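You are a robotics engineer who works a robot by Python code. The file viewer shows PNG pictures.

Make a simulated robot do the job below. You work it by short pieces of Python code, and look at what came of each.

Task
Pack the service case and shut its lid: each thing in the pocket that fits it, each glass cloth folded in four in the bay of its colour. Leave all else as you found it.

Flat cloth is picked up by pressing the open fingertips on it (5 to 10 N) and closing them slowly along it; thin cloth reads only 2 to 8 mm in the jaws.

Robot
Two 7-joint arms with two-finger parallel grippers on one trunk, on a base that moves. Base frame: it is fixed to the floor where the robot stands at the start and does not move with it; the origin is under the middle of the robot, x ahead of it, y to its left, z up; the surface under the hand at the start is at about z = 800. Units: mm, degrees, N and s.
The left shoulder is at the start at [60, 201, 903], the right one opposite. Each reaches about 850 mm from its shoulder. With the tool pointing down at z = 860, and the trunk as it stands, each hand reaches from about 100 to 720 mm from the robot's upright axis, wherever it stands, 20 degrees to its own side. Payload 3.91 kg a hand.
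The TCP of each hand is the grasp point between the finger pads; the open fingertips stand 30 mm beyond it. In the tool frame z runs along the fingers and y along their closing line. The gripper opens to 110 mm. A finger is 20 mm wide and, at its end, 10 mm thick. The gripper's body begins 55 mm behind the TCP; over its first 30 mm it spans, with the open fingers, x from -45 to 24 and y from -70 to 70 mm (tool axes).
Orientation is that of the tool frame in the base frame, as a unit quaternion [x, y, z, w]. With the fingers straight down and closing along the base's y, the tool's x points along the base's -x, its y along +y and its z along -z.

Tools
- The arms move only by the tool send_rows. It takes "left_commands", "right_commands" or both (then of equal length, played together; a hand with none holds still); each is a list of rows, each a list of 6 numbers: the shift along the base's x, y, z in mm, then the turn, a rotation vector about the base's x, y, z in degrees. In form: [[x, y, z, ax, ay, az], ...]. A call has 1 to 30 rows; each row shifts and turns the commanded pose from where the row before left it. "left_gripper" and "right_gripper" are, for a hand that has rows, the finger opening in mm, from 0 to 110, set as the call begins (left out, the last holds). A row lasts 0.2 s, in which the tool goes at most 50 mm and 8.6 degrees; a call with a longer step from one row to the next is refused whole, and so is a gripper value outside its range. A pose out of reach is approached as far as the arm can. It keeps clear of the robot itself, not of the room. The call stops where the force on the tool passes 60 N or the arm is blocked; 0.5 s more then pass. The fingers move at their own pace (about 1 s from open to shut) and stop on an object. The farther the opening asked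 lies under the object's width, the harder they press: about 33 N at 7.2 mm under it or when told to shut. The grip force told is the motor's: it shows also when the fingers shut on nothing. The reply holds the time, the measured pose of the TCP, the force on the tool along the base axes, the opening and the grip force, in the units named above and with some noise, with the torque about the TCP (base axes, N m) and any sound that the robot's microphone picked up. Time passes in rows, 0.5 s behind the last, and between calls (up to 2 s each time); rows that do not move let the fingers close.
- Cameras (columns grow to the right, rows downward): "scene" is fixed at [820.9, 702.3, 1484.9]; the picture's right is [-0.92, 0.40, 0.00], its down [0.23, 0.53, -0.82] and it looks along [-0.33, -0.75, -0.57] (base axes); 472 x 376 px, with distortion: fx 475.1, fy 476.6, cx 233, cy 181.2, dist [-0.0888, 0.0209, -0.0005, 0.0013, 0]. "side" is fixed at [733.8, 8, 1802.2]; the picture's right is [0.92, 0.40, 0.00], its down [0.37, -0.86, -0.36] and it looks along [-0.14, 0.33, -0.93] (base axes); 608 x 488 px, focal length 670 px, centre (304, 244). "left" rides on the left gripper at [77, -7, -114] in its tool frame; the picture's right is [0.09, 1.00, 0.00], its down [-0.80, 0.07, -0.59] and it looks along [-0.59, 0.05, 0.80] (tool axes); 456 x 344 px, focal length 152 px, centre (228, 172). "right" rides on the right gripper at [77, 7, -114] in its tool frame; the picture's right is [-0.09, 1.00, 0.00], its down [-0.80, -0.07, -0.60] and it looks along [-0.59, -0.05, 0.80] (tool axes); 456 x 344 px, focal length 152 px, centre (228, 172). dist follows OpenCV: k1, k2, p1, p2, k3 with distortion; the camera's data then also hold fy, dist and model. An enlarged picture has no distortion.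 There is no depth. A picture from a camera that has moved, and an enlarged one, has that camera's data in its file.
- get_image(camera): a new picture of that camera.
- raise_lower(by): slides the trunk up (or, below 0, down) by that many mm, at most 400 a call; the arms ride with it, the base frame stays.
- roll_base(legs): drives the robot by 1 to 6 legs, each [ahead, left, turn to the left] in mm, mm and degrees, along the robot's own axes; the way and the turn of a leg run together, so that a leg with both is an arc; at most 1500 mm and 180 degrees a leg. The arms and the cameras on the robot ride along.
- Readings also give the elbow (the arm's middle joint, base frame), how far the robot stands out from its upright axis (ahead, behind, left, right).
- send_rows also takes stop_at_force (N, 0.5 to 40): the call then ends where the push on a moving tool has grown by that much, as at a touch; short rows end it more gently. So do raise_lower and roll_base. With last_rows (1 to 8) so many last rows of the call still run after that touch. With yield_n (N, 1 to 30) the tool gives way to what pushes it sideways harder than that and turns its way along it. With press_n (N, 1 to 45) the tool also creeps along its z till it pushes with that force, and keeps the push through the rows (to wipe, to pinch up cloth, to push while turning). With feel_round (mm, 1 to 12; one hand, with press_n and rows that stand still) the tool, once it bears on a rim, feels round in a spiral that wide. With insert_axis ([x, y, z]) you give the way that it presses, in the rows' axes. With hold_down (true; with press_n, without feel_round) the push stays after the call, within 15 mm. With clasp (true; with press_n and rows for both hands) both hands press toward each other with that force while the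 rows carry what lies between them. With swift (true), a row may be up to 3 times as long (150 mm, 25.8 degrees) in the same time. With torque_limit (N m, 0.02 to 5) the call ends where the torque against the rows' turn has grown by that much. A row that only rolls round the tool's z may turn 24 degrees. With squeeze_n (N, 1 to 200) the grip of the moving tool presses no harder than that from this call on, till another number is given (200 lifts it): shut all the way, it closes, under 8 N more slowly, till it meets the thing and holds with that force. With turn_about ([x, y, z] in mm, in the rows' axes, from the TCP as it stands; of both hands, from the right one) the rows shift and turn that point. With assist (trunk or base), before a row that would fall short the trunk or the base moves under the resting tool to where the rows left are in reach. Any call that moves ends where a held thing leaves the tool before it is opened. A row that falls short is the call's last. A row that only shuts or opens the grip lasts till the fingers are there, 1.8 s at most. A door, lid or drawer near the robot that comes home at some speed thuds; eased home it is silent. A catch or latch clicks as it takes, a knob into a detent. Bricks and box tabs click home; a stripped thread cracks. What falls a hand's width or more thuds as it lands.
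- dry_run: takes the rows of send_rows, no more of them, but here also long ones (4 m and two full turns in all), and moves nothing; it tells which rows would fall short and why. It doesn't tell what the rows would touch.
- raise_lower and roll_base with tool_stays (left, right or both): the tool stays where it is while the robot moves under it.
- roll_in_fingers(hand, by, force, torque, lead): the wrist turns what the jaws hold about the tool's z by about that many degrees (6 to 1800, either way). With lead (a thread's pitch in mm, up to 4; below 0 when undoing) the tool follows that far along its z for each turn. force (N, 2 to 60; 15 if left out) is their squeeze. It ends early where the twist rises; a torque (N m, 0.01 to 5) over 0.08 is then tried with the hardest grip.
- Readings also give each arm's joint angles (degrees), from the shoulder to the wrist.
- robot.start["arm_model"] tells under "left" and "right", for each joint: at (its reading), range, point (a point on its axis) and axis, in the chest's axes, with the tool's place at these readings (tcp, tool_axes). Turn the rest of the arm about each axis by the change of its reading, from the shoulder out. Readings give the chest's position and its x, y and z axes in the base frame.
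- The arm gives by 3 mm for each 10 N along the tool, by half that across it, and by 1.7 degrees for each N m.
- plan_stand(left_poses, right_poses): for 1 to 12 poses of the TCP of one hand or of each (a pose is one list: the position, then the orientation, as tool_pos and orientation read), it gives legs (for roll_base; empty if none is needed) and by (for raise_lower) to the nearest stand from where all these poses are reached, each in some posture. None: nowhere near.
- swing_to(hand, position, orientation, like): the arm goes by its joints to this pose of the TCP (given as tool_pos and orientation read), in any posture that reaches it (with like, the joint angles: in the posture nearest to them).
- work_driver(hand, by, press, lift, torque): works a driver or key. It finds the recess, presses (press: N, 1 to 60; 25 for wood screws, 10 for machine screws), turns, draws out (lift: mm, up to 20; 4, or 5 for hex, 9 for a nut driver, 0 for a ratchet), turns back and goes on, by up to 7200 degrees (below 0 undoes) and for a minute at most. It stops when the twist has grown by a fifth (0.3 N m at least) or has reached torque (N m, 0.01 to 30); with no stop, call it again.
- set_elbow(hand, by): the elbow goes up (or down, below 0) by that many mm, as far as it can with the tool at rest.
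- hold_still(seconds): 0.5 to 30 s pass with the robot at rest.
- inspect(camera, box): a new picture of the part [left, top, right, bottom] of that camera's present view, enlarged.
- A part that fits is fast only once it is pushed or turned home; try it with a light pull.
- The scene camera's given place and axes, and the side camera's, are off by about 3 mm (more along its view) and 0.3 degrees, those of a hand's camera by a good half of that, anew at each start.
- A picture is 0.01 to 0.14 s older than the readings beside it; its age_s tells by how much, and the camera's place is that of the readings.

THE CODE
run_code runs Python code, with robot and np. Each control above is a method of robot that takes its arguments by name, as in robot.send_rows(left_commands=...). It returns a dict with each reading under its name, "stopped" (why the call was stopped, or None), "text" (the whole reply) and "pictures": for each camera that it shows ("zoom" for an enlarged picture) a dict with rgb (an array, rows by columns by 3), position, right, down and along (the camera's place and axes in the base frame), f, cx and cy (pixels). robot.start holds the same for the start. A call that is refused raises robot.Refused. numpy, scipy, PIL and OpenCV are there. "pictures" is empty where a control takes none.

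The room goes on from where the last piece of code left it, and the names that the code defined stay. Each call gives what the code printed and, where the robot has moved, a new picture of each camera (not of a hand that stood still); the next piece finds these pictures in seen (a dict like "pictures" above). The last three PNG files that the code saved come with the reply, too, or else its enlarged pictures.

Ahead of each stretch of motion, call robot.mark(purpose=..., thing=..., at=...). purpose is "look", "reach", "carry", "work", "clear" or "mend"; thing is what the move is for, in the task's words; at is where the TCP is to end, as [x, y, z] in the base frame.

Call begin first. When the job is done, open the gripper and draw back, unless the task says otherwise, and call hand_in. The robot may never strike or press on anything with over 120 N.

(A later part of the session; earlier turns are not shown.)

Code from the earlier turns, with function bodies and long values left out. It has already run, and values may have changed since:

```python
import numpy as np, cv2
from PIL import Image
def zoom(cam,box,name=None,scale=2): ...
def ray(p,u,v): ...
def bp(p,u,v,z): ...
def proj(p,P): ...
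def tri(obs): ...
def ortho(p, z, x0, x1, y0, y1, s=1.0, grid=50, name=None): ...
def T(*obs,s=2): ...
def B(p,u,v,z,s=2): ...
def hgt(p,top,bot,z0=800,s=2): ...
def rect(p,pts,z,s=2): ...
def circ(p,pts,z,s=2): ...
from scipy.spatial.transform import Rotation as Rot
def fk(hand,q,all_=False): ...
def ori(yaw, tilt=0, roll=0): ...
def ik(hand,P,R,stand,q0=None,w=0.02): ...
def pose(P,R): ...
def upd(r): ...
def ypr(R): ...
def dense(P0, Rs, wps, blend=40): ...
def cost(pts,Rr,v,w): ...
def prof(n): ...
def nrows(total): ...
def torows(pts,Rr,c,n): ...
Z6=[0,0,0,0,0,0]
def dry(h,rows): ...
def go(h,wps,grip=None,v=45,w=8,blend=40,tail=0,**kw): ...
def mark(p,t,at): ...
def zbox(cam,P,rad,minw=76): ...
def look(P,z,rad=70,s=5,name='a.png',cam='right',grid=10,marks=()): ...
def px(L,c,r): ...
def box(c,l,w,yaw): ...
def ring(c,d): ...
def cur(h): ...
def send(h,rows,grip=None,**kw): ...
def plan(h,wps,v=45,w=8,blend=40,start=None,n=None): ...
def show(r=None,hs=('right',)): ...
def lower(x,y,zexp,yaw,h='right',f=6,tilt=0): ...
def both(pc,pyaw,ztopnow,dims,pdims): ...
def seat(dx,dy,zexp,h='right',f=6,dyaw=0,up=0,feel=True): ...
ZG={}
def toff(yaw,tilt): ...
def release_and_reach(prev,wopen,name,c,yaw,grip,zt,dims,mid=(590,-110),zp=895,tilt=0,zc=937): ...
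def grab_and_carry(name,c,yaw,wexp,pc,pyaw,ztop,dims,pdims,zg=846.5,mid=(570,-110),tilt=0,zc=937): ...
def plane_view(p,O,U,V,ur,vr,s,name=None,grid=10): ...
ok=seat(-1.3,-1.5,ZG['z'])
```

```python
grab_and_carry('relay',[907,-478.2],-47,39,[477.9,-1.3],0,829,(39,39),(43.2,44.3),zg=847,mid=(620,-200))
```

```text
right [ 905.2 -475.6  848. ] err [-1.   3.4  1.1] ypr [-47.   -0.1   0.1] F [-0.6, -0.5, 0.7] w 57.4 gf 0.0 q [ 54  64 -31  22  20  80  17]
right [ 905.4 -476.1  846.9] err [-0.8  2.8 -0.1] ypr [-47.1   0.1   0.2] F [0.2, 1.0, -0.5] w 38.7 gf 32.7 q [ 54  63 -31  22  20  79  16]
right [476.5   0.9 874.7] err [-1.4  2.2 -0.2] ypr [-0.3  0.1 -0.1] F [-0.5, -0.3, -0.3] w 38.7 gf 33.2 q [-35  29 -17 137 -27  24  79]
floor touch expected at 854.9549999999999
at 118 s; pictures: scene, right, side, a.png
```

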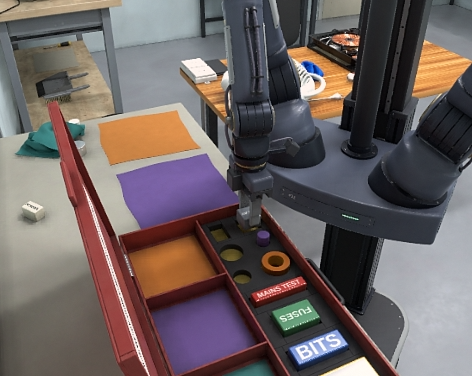

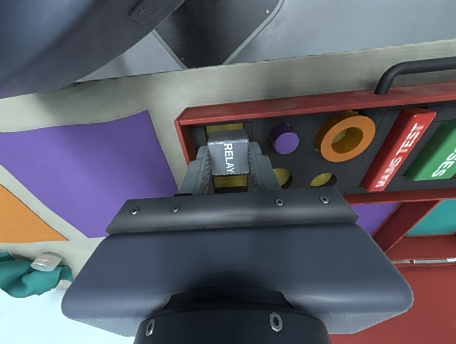

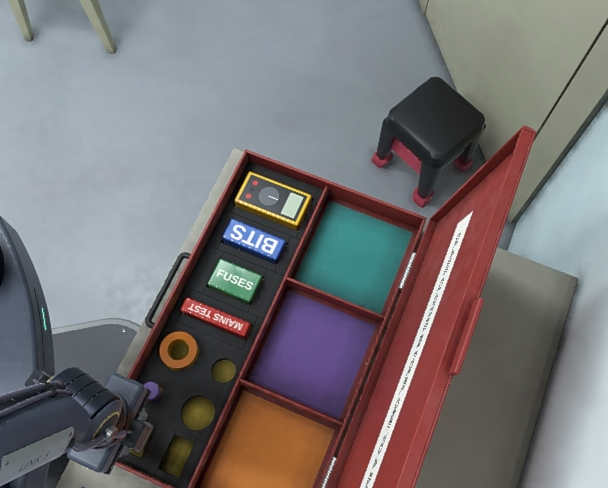

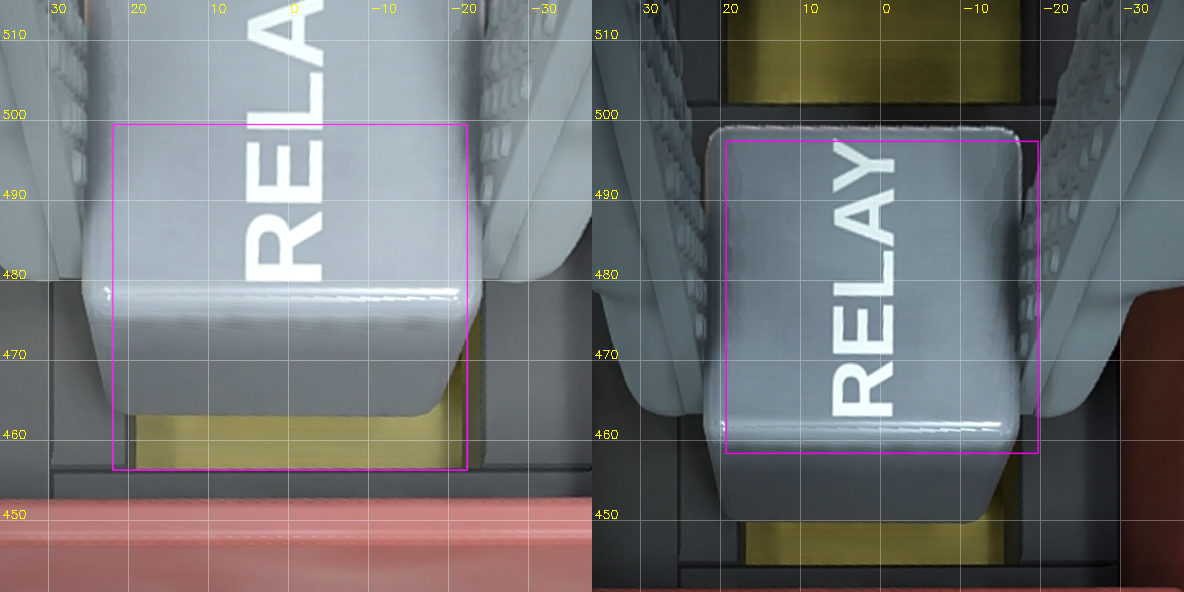

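```python
ok=seat(-1.6,-4.0,ZG['z'],dyaw=0.3); print(ok)
if ok: L=release_and_reach('relay',46,'screws box',[905,-248],-53,46,827,(45,26,45),mid=(620,-190))
print(ik('right',[544,-2,855],ori(-90),(170,-58,34.6,150),[-35,29,-17,137,-27,24,160]))
```

```text
right [475.5  -3.8 854.5] err [0. 0. 0.] ypr [ 0.4  0.1 -0. ] F [-0.8, 0.0, 0.5] w 38.7 gf 33.5 q [-35  33 -19 138 -28  19  80]
["stopped in row 6 (right hand): the force on the tool changed by as much as was asked; the commanded pose now lies on the row's line, as far along as the tool got"]
True
right [ 904.1 -247.5  896.4] err [-0.9  0.5  1.4] ypr [-52.8  -0.1   0.1] F [-0.8, -0.2, 0.0] w 45.9 gf 0.0 q [ 23  49 -32  56   9  66  42]
elbow [621.1, -197.7, 1227.4]
(array([-23.,  33., -18., 128., -25.,  25., 155.]), np.float64(0.0), np.float64(0.0), array([ 489., -120., 1344.]))
at 125 s; pictures: scene, right, side, a.png
```

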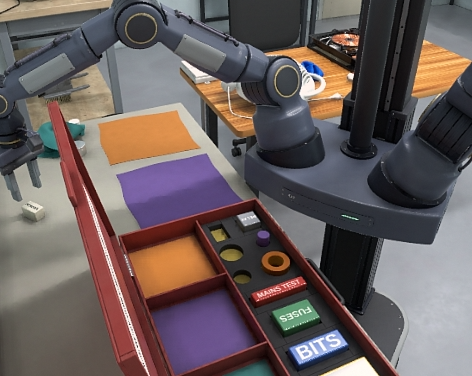

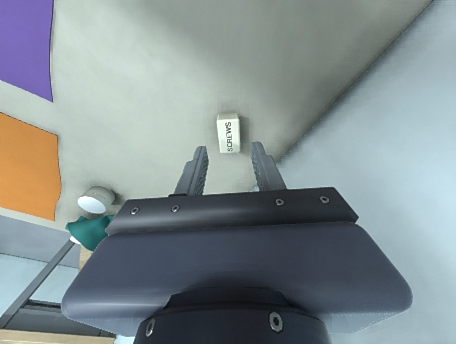

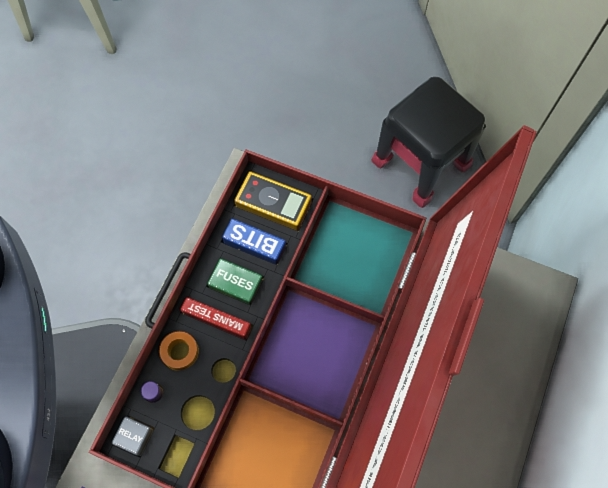

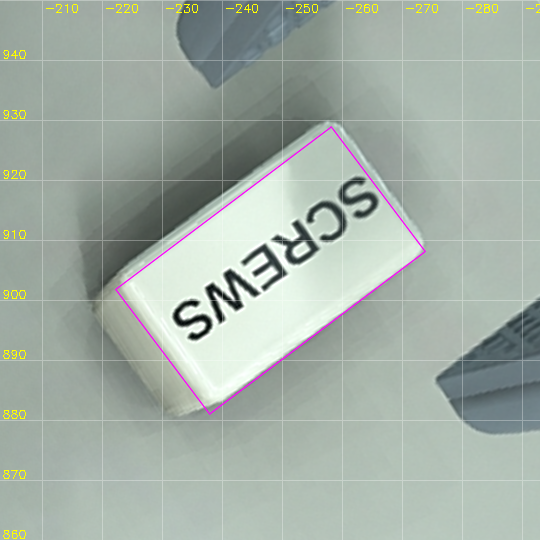

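```python
grab_and_carry('screws box',[906,-248],-53,27,[544.3,-1.8],-90,827,(45,27),(49.7,31.6),zg=846.5,mid=(640,-200))
```

```text
right [ 904.2 -247.1  847.2] err [-0.9  1.6  0.7] ypr [-52.9   0.    0.2] F [0.8, 0.1, -0.3] w 45.9 gf 0.2 q [ 25  53 -30  56  10  61  42]
right [ 905.4 -247.   848.3] err [0.3 1.7 1.8] ypr [-53.2  -0.2  -0.1] F [0.7, 0.4, 0.2] w 26.5 gf 32.6 q [ 25  53 -30  56  10  61  42]
right [543.5  -1.7 877. ] err [-0.8  0.1  1.6] ypr [-90.2   0.2   0. ] F [-0.3, -0.7, -1.0] w 26.5 gf 33.2 q [-40  33 -37 128  -2  27 134]
floor touch expected at 855.4
at 133 s; pictures: scene, right, side, a.png
```

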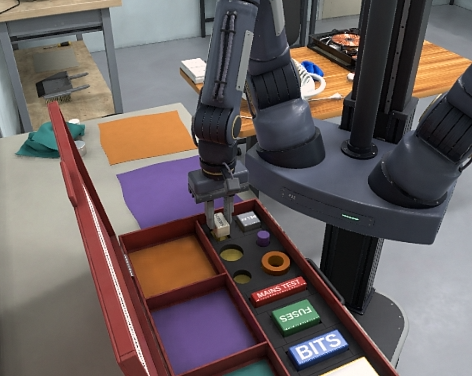

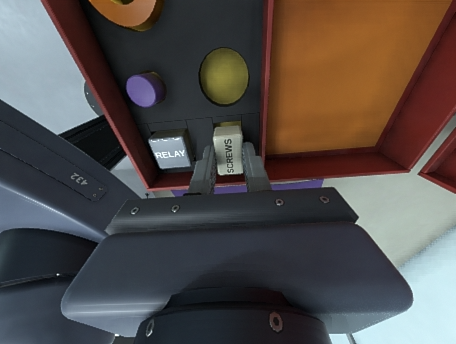

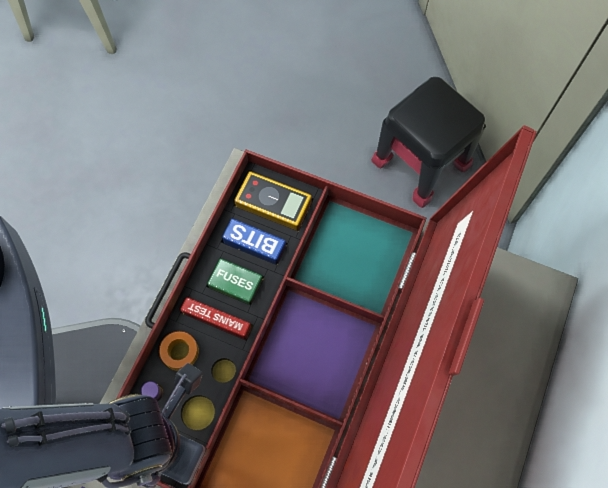

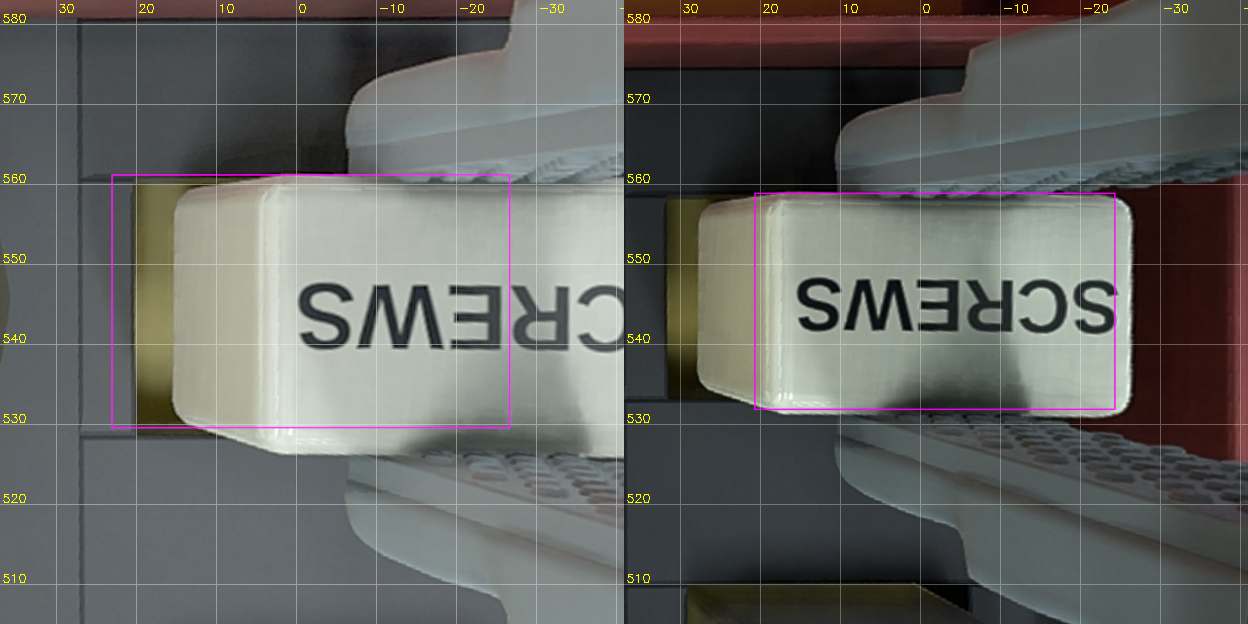

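```python
ok=seat(-0.3,-0.4,ZG['z']); print(ok)
if ok: L=release_and_reach('screws box',34,'tin',[761,-477],-35,66,831,(45,0,60),mid=None,zp=900)
z1=zbox('right',[810,-580,828],130); ortho(z1,835,680,960,-700,-420,3,20,'b.png');
```

```text
right [5.453e+02 2.000e-01 8.556e+02] err [0. 0. 0.] ypr [-90.2   0.2   0.1] F [-0.2, 0.7, 1.1] w 26.5 gf 32.6 q [-37  37 -34 129  -1  22 133]
["stopped in row 7 (right hand): the force on the tool changed by as much as was asked; the commanded pose now lies on the row's line, as far along as the tool got"]
True
right [ 759.9 -477.2  901.1] err [-1.1 -0.2  1.1] ypr [-35.   -0.4   0.1] F [-0.1, -0.2, 0.1] w 65.7 gf 0.1 q [ 44  34 -36  75  16  58  -9]
elbow [566.0, -295.0, 1268.2]
at 141 s; pictures: scene, right, side, a.png, b.png
```

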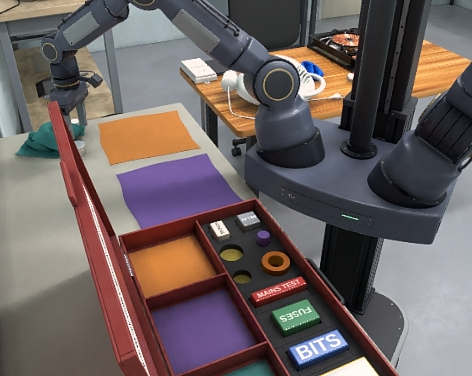

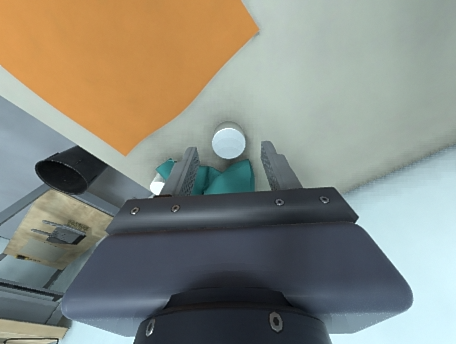

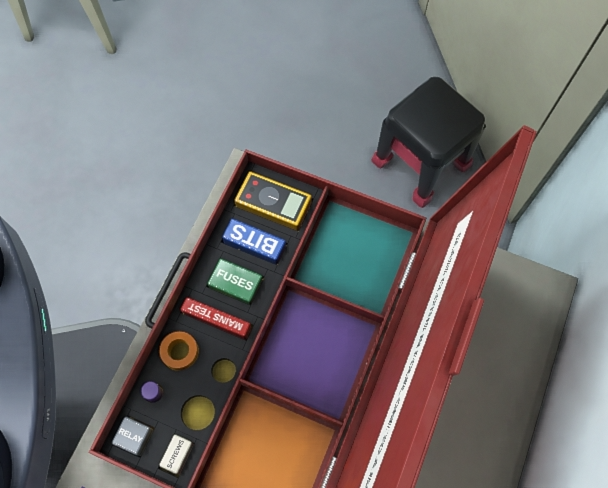

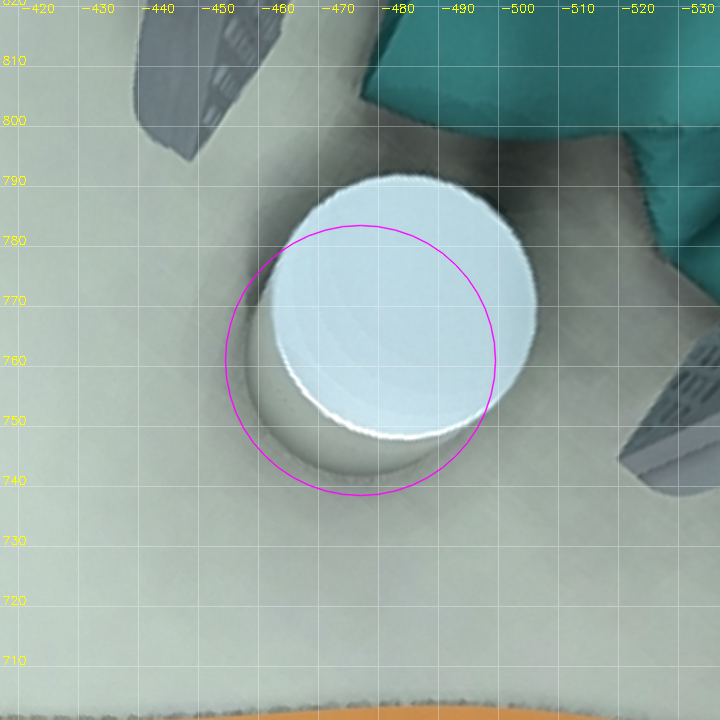

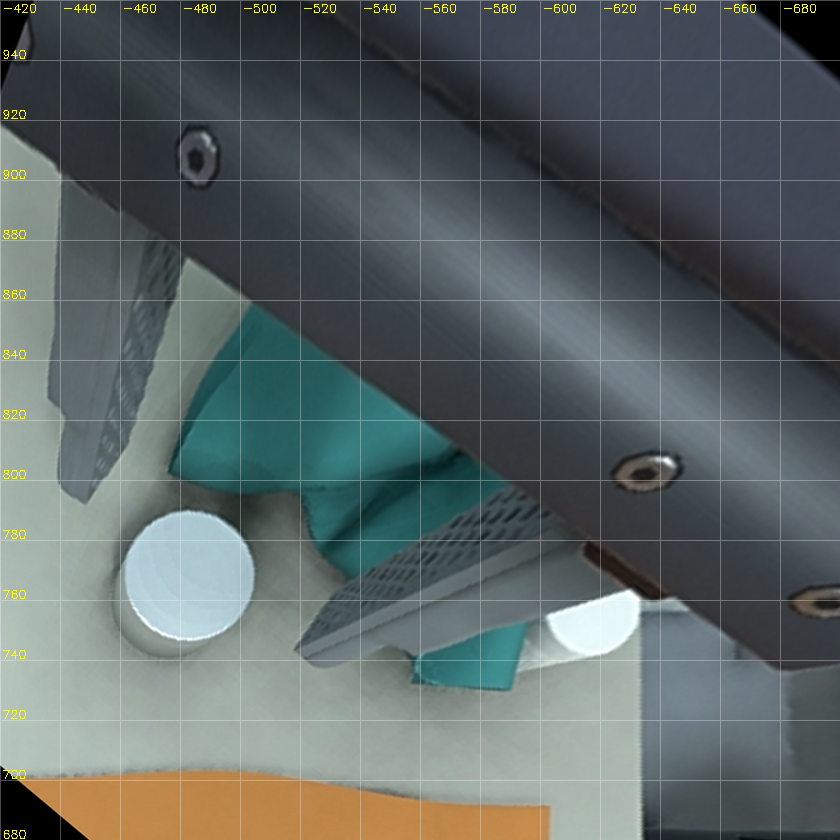

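```python
np.set_printoptions(suppress=True)
grab_and_carry('tin',[770.8,-485],-35,44,[546.3,63.4],0,829,(44.5,0),(48.9,0),zg=846.5,mid=None)
```

```text
right [ 769.1 -487.4  846. ] err [-1.1 -1.5 -0.5] ypr [-35.1  -0.4   0. ] F [-0.2, -0.5, 0.5] w 65.7 gf 0.0 q [ 49  41 -34  72  19  54 -11]
right [ 769.5 -487.6  845.9] err [-0.7 -1.7 -0.6] ypr [-35.1  -0.3  -0. ] F [0.8, -0.1, -0.5] w 43.0 gf 32.8 q [ 49  41 -34  72  19  54 -10]
right [544.4  62.1 873.3] err [-1.9 -1.3 -0.9] ypr [ 0.1 -0.5 -0.1] F [0.6, -0.3, -0.4] w 43.0 gf 33.3 q [-31  37 -19 119 -15  32  63]
floor touch expected at 854.185
at 149 s; pictures: scene, right, side, a.png
```

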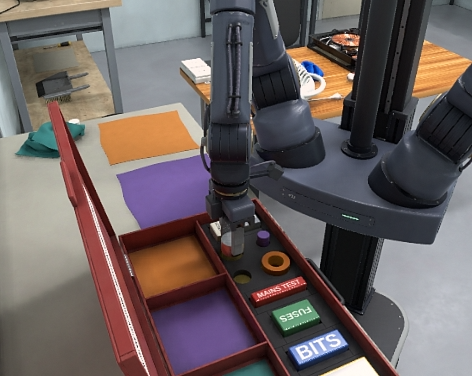

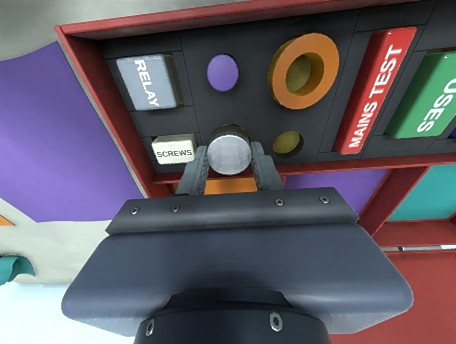

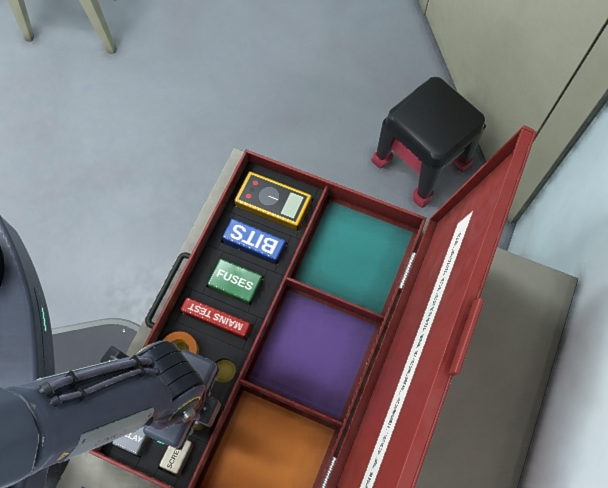

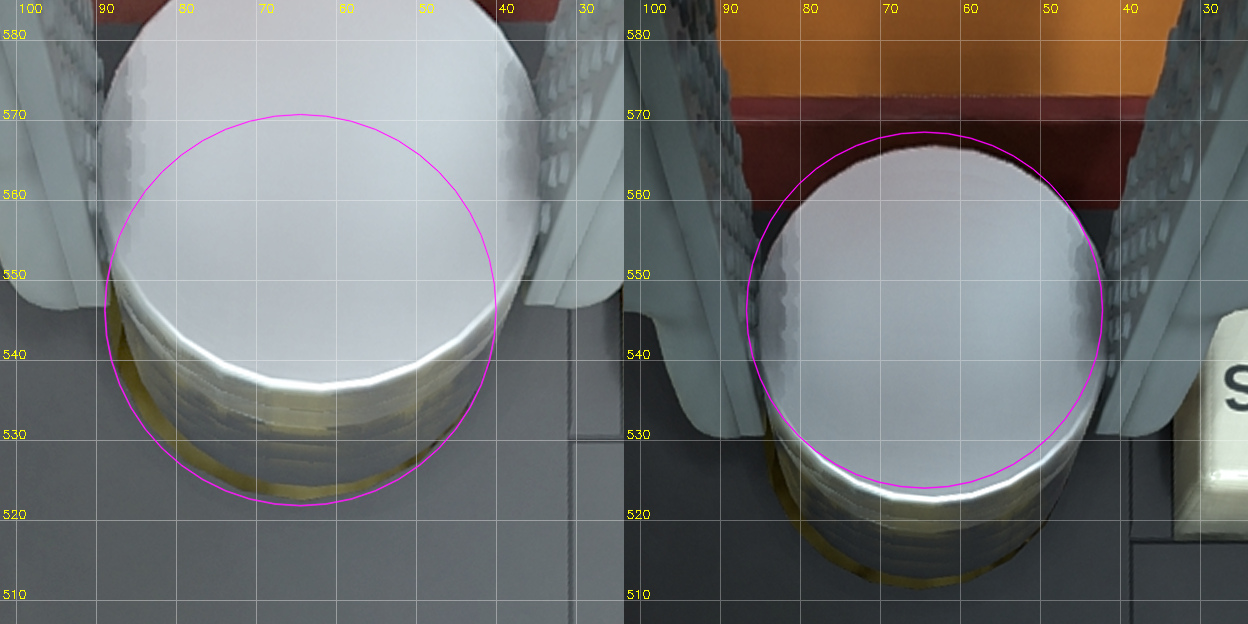

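```python
ok=seat(2.4,1.5,ZG['z']); print(ok)
if ok: L=release_and_reach('tin',52,'white cylinder',[754,-613],-75,52,837,(31,0,60),mid=(610,-200),zp=905,zc=945)
z1=zbox('right',[800,-590,828],120); Image.fromarray(z1['rgb']).resize((912,688),Image.LANCZOS).save('b.png')
```

```text
right [548.5  64.2 853.4] err [0. 0. 0.] ypr [ 0.2 -0.4 -0.1] F [0.3, -0.9, 0.6] w 43.0 gf 32.6 q [-30  40 -19 119 -15  29  62]
["stopped in row 6 (right hand): the force on the tool changed by as much as was asked; the commanded pose now lies on the row's line, as far along as the tool got"]
True
right [ 752.1 -613.1  906.1] err [-1.9 -0.1  1.1] ypr [-75.1   0.3   0. ] F [-0.3, -1.4, 0.0] w 52.0 gf 0.0 q [ 62  47 -44  47  31  74  18]
elbow [589.7, -361.7, 1195.6]
at 157 s; pictures: scene, right, side, a.png, b.png
```

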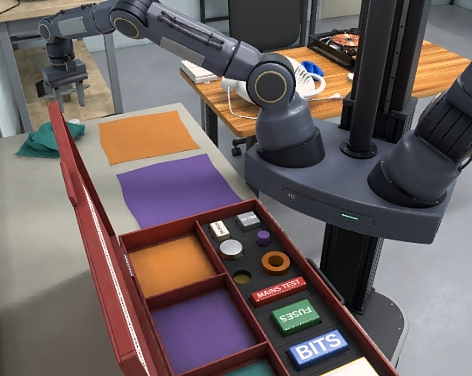

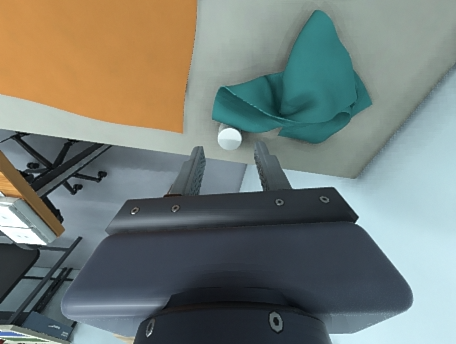

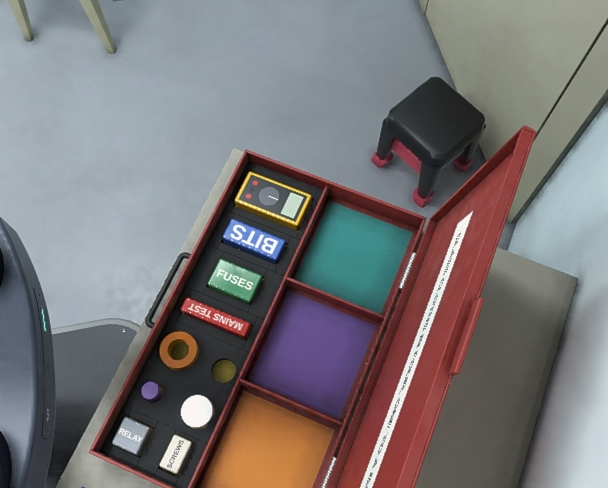

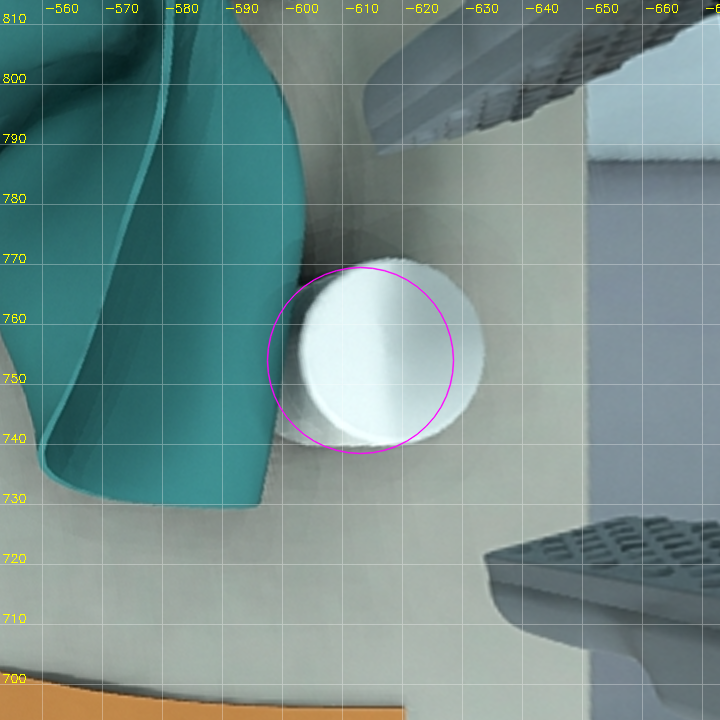

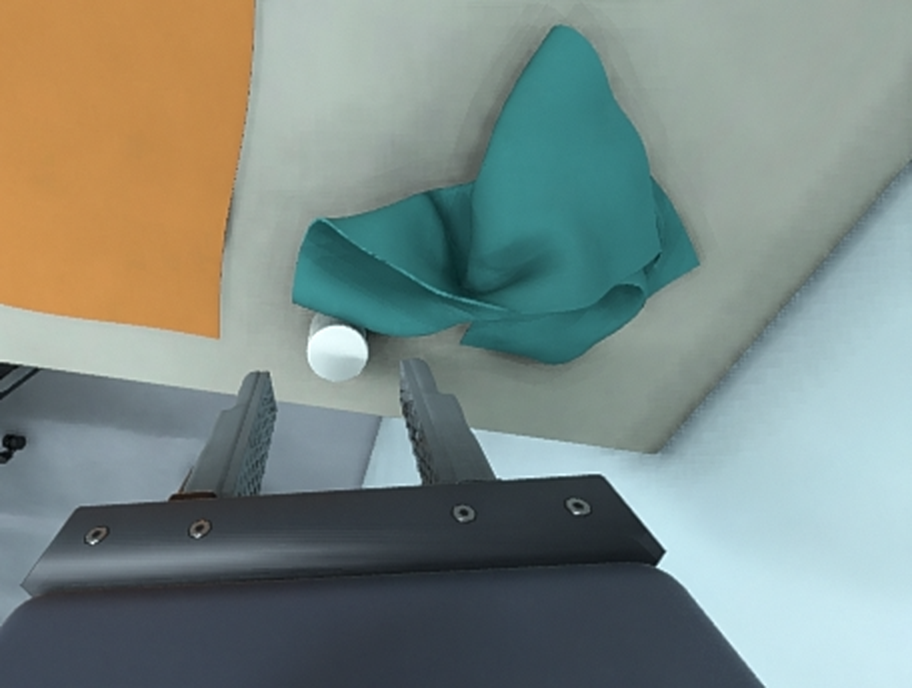

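```python
zT1=z1; zT1b=zbox('right',[840,-570,828],80)
grab_and_carry('white cylinder',[755.5,-619],-98,31,[554.1,132.4],0,837,(31,0),(35.9,0),zg=851,mid=(610,-200),zc=950)
```

```text
right [ 754.2 -619.5  850.7] err [-0.2 -0.7 -0.3] ypr [-98.1   0.3   0.1] F [0.1, 0.4, 0.1] w 52.0 gf 0.1 q [ 63  53 -45  46  36  70  39]
right [ 754.4 -619.   850.9] err [ 0.  -0.2 -0.1] ypr [-98.2   0.4   0. ] F [1.1, 0.1, 0.2] w 30.4 gf 32.8 q [ 63  53 -45  46  36  70  39]
right [552.8 131.2 878.6] err [-1.3 -1.2 -0.4] ypr [-0.3  0.4  0.2] F [0.3, 0.5, -0.1] w 30.4 gf 33.1 q [-36  44 -19 107  -9  38  64]
floor touch expected at 858.935
at 165 s; pictures: scene, right, side, a.png
```

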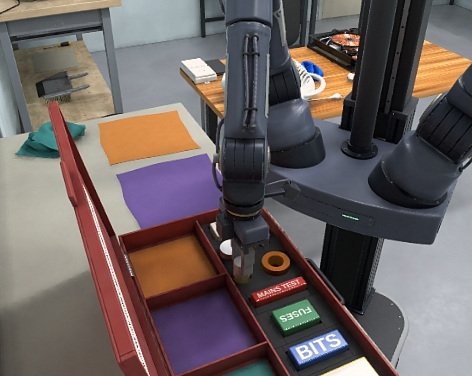

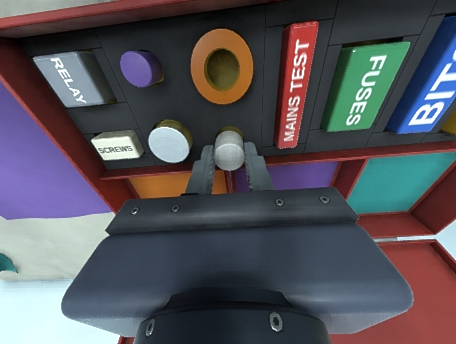

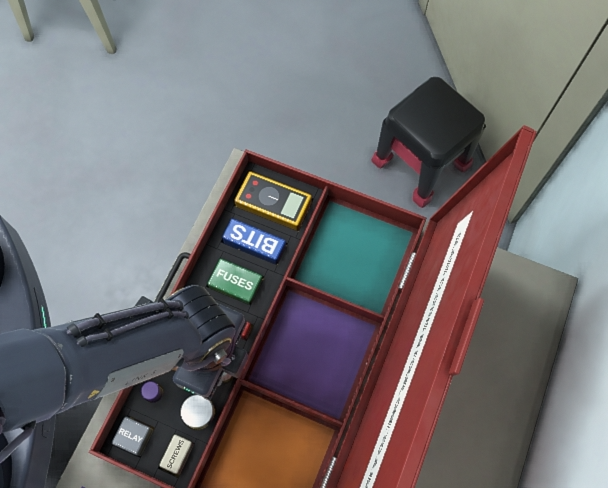

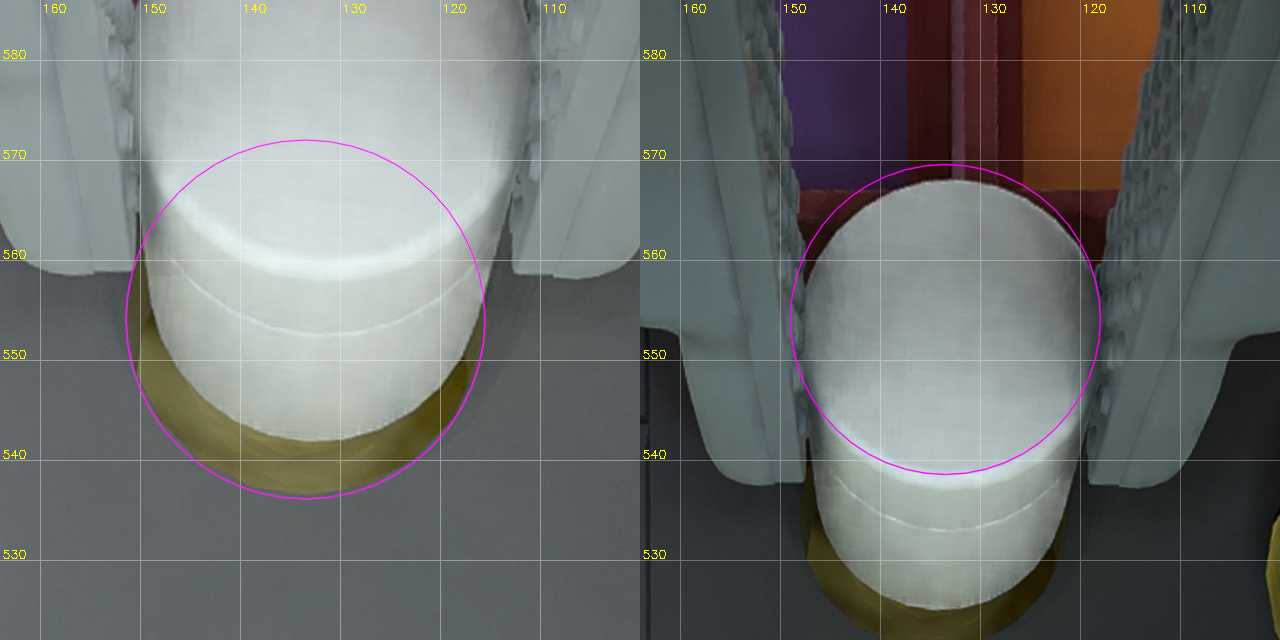

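```python
ok=seat(1.6,0.9,ZG['z']); print(ok)
```

```text
right [553.8 133.3 859.6] err [0. 0. 0.] ypr [-0.5  0.3  0.3] F [-2.3, 0.2, -0.1] w 30.4 gf 32.7 q [-35  47 -19 107  -9  35  63]
["stopped in row 6 (right hand): the force on the tool changed by as much as was asked; the commanded pose now lies on the row's line, as far along as the tool got"]
True
at 168 s; pictures: scene, right, side
```

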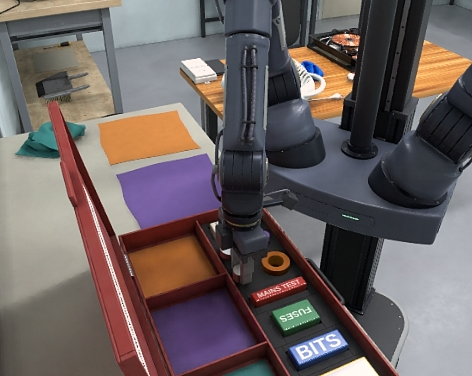

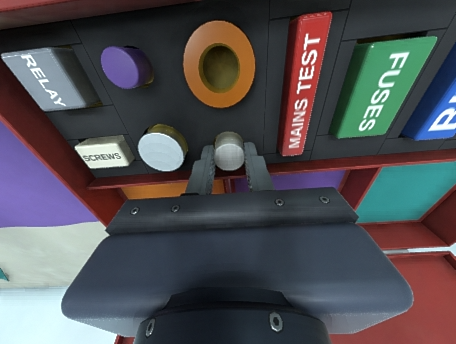

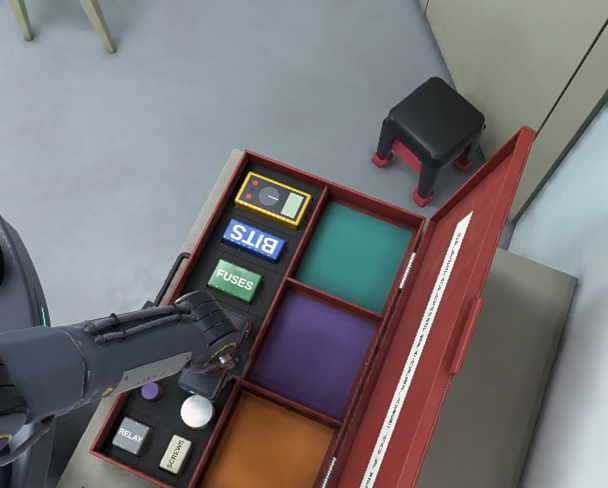

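```python
mark('clear','white cylinder',[555,125,1010])
send('right',[Z6],42)
r=go('right',[([554,133,920],None,30),([555,125,1010],ori(15))])
st2=(195,-220,0,150)
for nm,h,P,R in [('pL','left',[566,-126,830],ori(-90)),('pR','right',[566,-306,830],ori(90)),('pL2','left',[510,-126,840],ori(-90)),('pR2','right',[510,-306,840],ori(90)),
  ('oL','left',[567,-417,830],ori(-90)),('oR','right',[567,-597,830],ori(90)),('teal bay','left',[663,440,850],ori(0)),('teal bay hi','left',[663,320,990],ori(0)),('heap','right',[850,-560,840],ori(0)),('heapL','left',[800,-400,840],ori(-45))]:
    print(nm,ik(h,P,R,st2))
zz=zoom('side',[80,140,350,488],'a.png',2)
```

```text
right [ 555.6  124.8 1010.2] err [ 0.6 -0.2  0.2] ypr [15.4 -0.3 -0.3] F [0.7, 0.9, -0.2] w 42.5 gf 0.1 q [-39  29 -16 100 -12  61  50]
pL (array([ -2.,  45.,  18., 119., -58.,  39., -22.]), np.float64(0.0), np.float64(0.0), array([ 494.,   55., 1279.]))
pR (array([-20.,  44.,  -2., 118., -38.,  29., -36.]), np.float64(0.0), np.float64(0.0), array([ 476., -429., 1307.]))
pL2 (array([ -5.,  41.,  18., 130., -62.,  35., -12.]), np.float64(0.0), np.float64(0.0), array([ 474.,   51., 1300.]))
pR2 (array([-26.,  40.,  -4., 129., -41.,  25., -28.]), np.float64(0.0), np.float64(0.0), array([ 449., -422., 1328.]))
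oL (array([-37.,  73.,  20.,  78., -41.,  55., -13.]), np.float64(0.0), np.float64(0.0), array([ 510., -168., 1214.]))
oR (array([ 24.,  30.,  -6., 113., -30.,  31., -94.]), np.float64(0.0), np.float64(0.0), array([ 409., -587., 1304.]))
teal bay (array([ 48.,  57.,   4.,  38., -18.,  71., -42.]), np.float64(0.0), np.float64(0.0), array([ 445.,  241., 1154.]))
teal bay hi (array([ 32.,  32.,  -3.,  64., -16.,  73., -31.]), np.float64(0.0), np.float64(0.0), array([ 407.,  168., 1289.]))
heap (array([  5.,  69., -23.,  39.,   2.,  69., -14.]), np.float64(0.0), np.float64(0.0), array([ 567., -491., 1158.]))
heapL (array([-33., 101.,   4.,   2., -21.,  87., -10.]), np.float64(11.1), np.float64(1.4), array([ 532., -211., 1054.]))
at 170 s; pictures: scene, right, side, a.png
```

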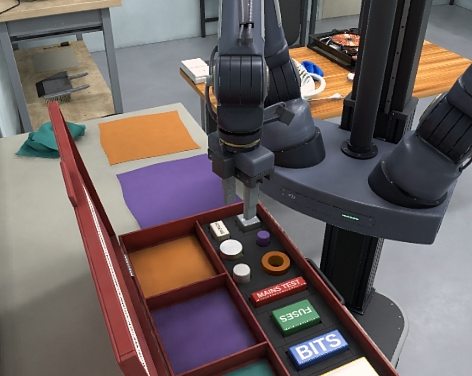

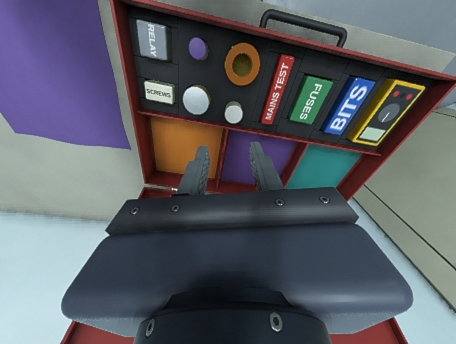

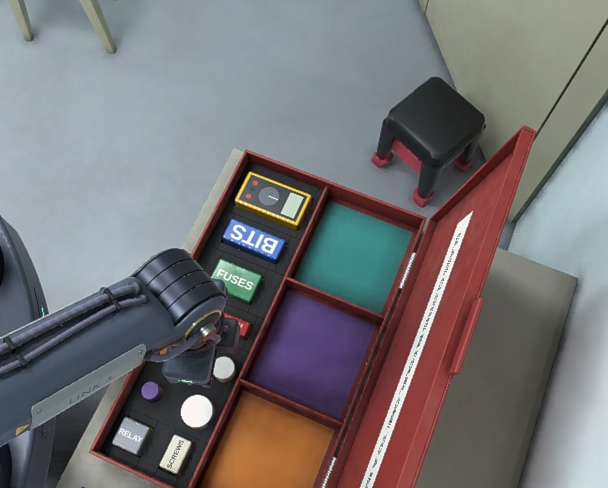

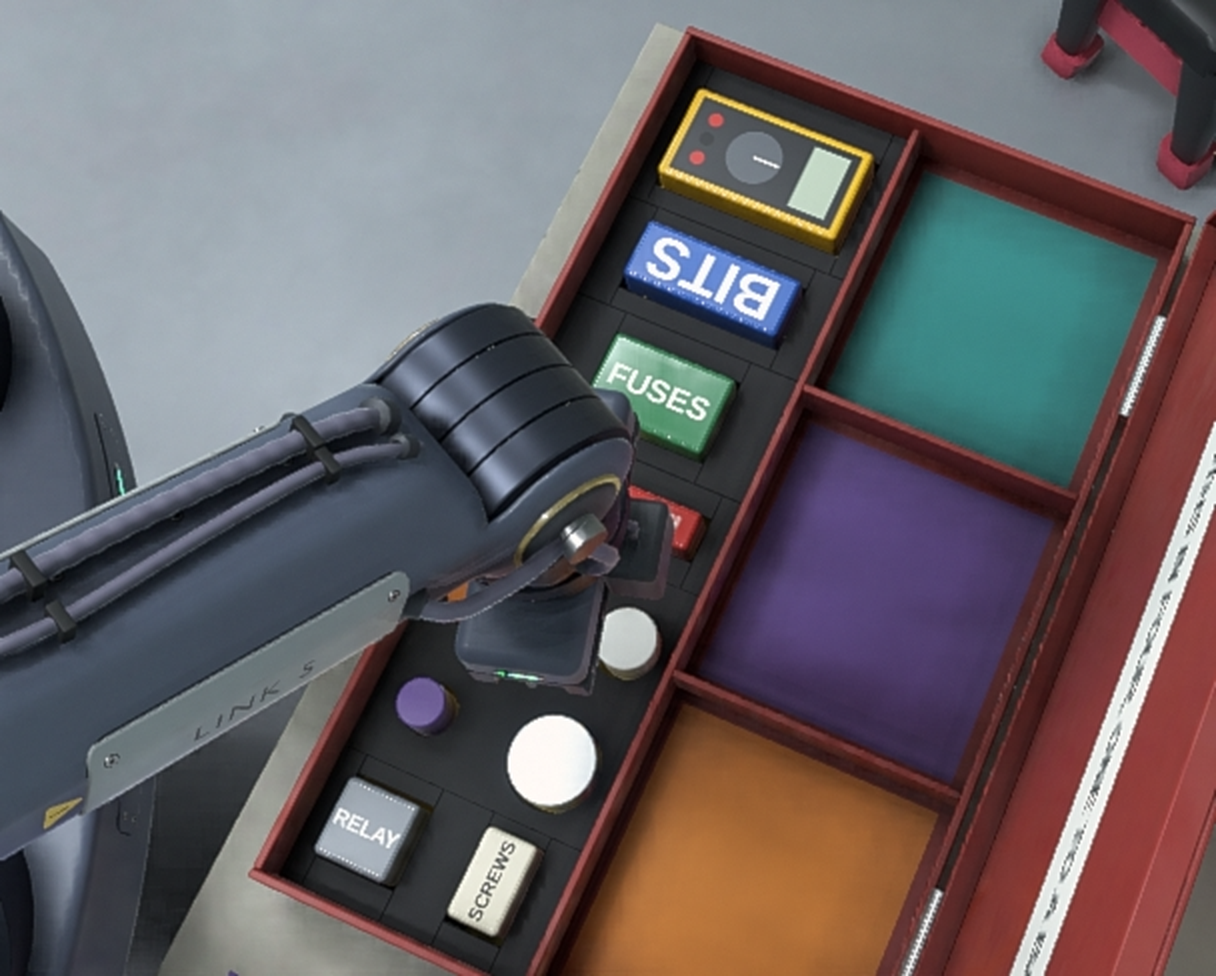

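```python
mark('reach','purple glass cloth',[615,-288,1010])
r=upd(robot.roll_base(legs=[[-24.7,-164.6,-34.6]])); CMD={'right':cur('right'),'left':cur('left')}; show(r,('left','right')); print(r['robot x, y, heading'],r['chest position'])
z1=zbox('right',[565,-360,801],260); ortho(z1,801,400,760,-680,-40,2,50,'a.png')
z2=zbox('scene',[565,-360,801],260); ortho(z2,801,400,760,-680,-40,2,50,'b.png');
```

```text
left [ 609.8   81.5 1294.9] err [0. 0. 0.] ypr [-0.  -0.  -0.2] F [0.2, 0.0, -0.5] w 110.1 gf 0.1 q [ -8  12   2  54 -22 115   1]
right [ 615.5 -290.5 1010. ] err [0. 0. 0.] ypr [-19.4  -0.2  -0.3] F [-0.3, 0.4, -0.5] w 42.5 gf 0.1 q [-39  29 -16 100 -12  61  50]
[192.3, -222.6, -0.3] [193.8, -219.3, 1053.4]
at 173 s; pictures: scene, right, left, side, a.png, b.png
```

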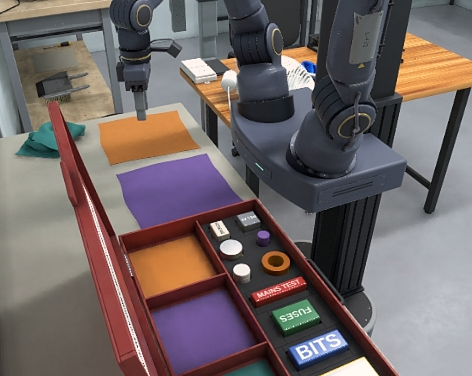

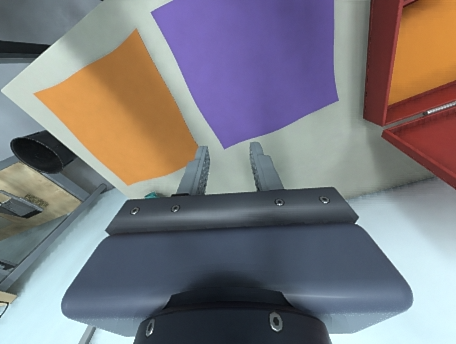

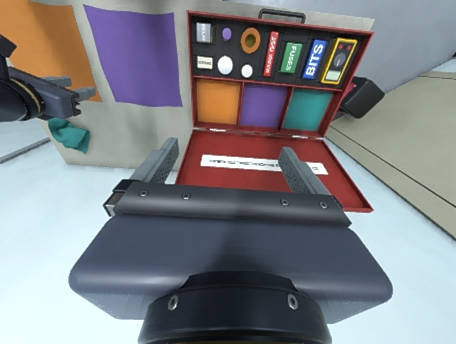

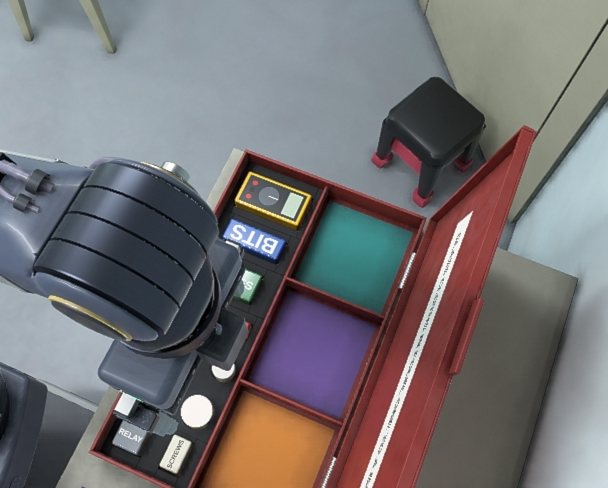

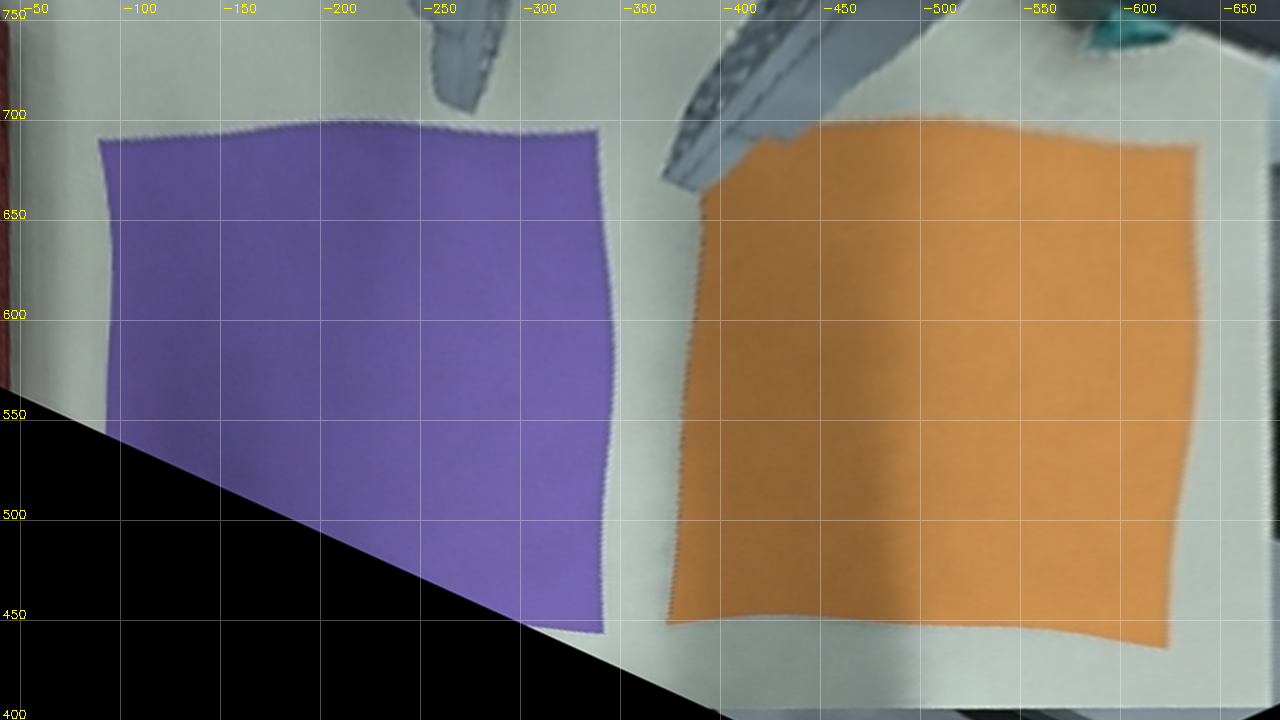

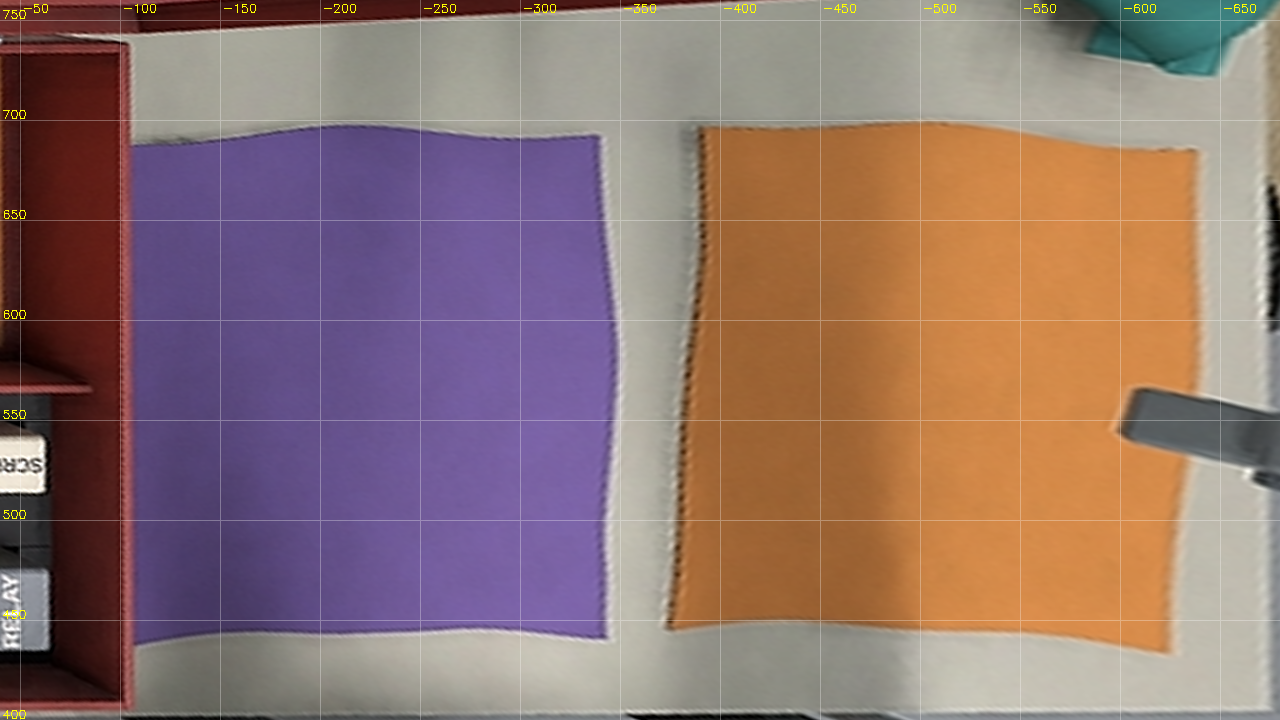

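```python
def plan2(wL,wR,v=45,w=8,blend=40):
    d={}
    for h,wp in (('left',wL),('right',wR)):
        pts,Rr=dense(*CMD[h],wp,blend); d[h]=(pts,Rr,cost(pts,Rr,v,w))
    n=nrows(max(d['left'][2][-1],d['right'][2][-1]))
    return torows(*d['left'],n),torows(*d['right'],n)
def send2(rl,rr,gl=None,gr=None,**kw):
    for i in range(0,len(rl),30):
        a=dict(left_commands=rl[i:i+30],right_commands=rr[i:i+30])
        if i==0 and gl is not None: a['left_gripper']=float(gl)
        if i==0 and gr is not None: a['right_gripper']=float(gr)
        r=upd(robot.send_rows(**a,**kw))
        for h in ('left','right'):
            P,R=CMD[h]; P=np.array(P,float)
            for row in a[h+'_commands']: P=P+row[:3]; R=Rot.from_rotvec(np.radians(row[3:]))*R
            CMD[h]=(P,R)
            if r['stopped'] or 'press_n' in kw or 'yield_n' in kw: CMD[h]=cur(h)
        if r['stopped']: break
    return r
def dry2(rl,rr):
    d=robot.dry_run(left_commands=rl[:30],right_commands=rr[:30]); 
    ok='every row' in d['text']
    if not ok: print('dry:',d['text'])
    return ok
LR=('left','right')
mark('reach','purple glass cloth',[568,-128,831])
rl,rr=plan2([([572,-110,980],ori(-80),80),([568,-128,845],ori(-90))],[([575,-318,930],ori(80),50),([570.5,-312,845],ori(90))])
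print(len(rl))
if dry2(rl,rr):
    r=send2(rl,rr,40,40); show(r,LR); print(r['left_elbow'],r['right_elbow'])
    zoom('scene',[90,90,290,250],'a.png',2)
```

```text
17
left [ 568.1 -127.9  842.5] err [ 0.1  0.1 -2.5] ypr [-89.8   0.3   0.1] F [0.6, -0.8, 0.2] w 39.9 gf 0.0 q [-14  42   5 119 -44  33 -32]
right [ 570.8 -312.8  844.3] err [ 0.3 -0.8 -0.7] ypr [89.7  0.3  0.4] F [0.7, -0.4, -0.1] w 40.2 gf 0.1 q [-18  42   0 118 -38  32 -38]
[471.0, 16.0, 1308.1] [468.0, -444.9, 1315.3]
at 177 s; pictures: scene, right, left, side, a.png
```

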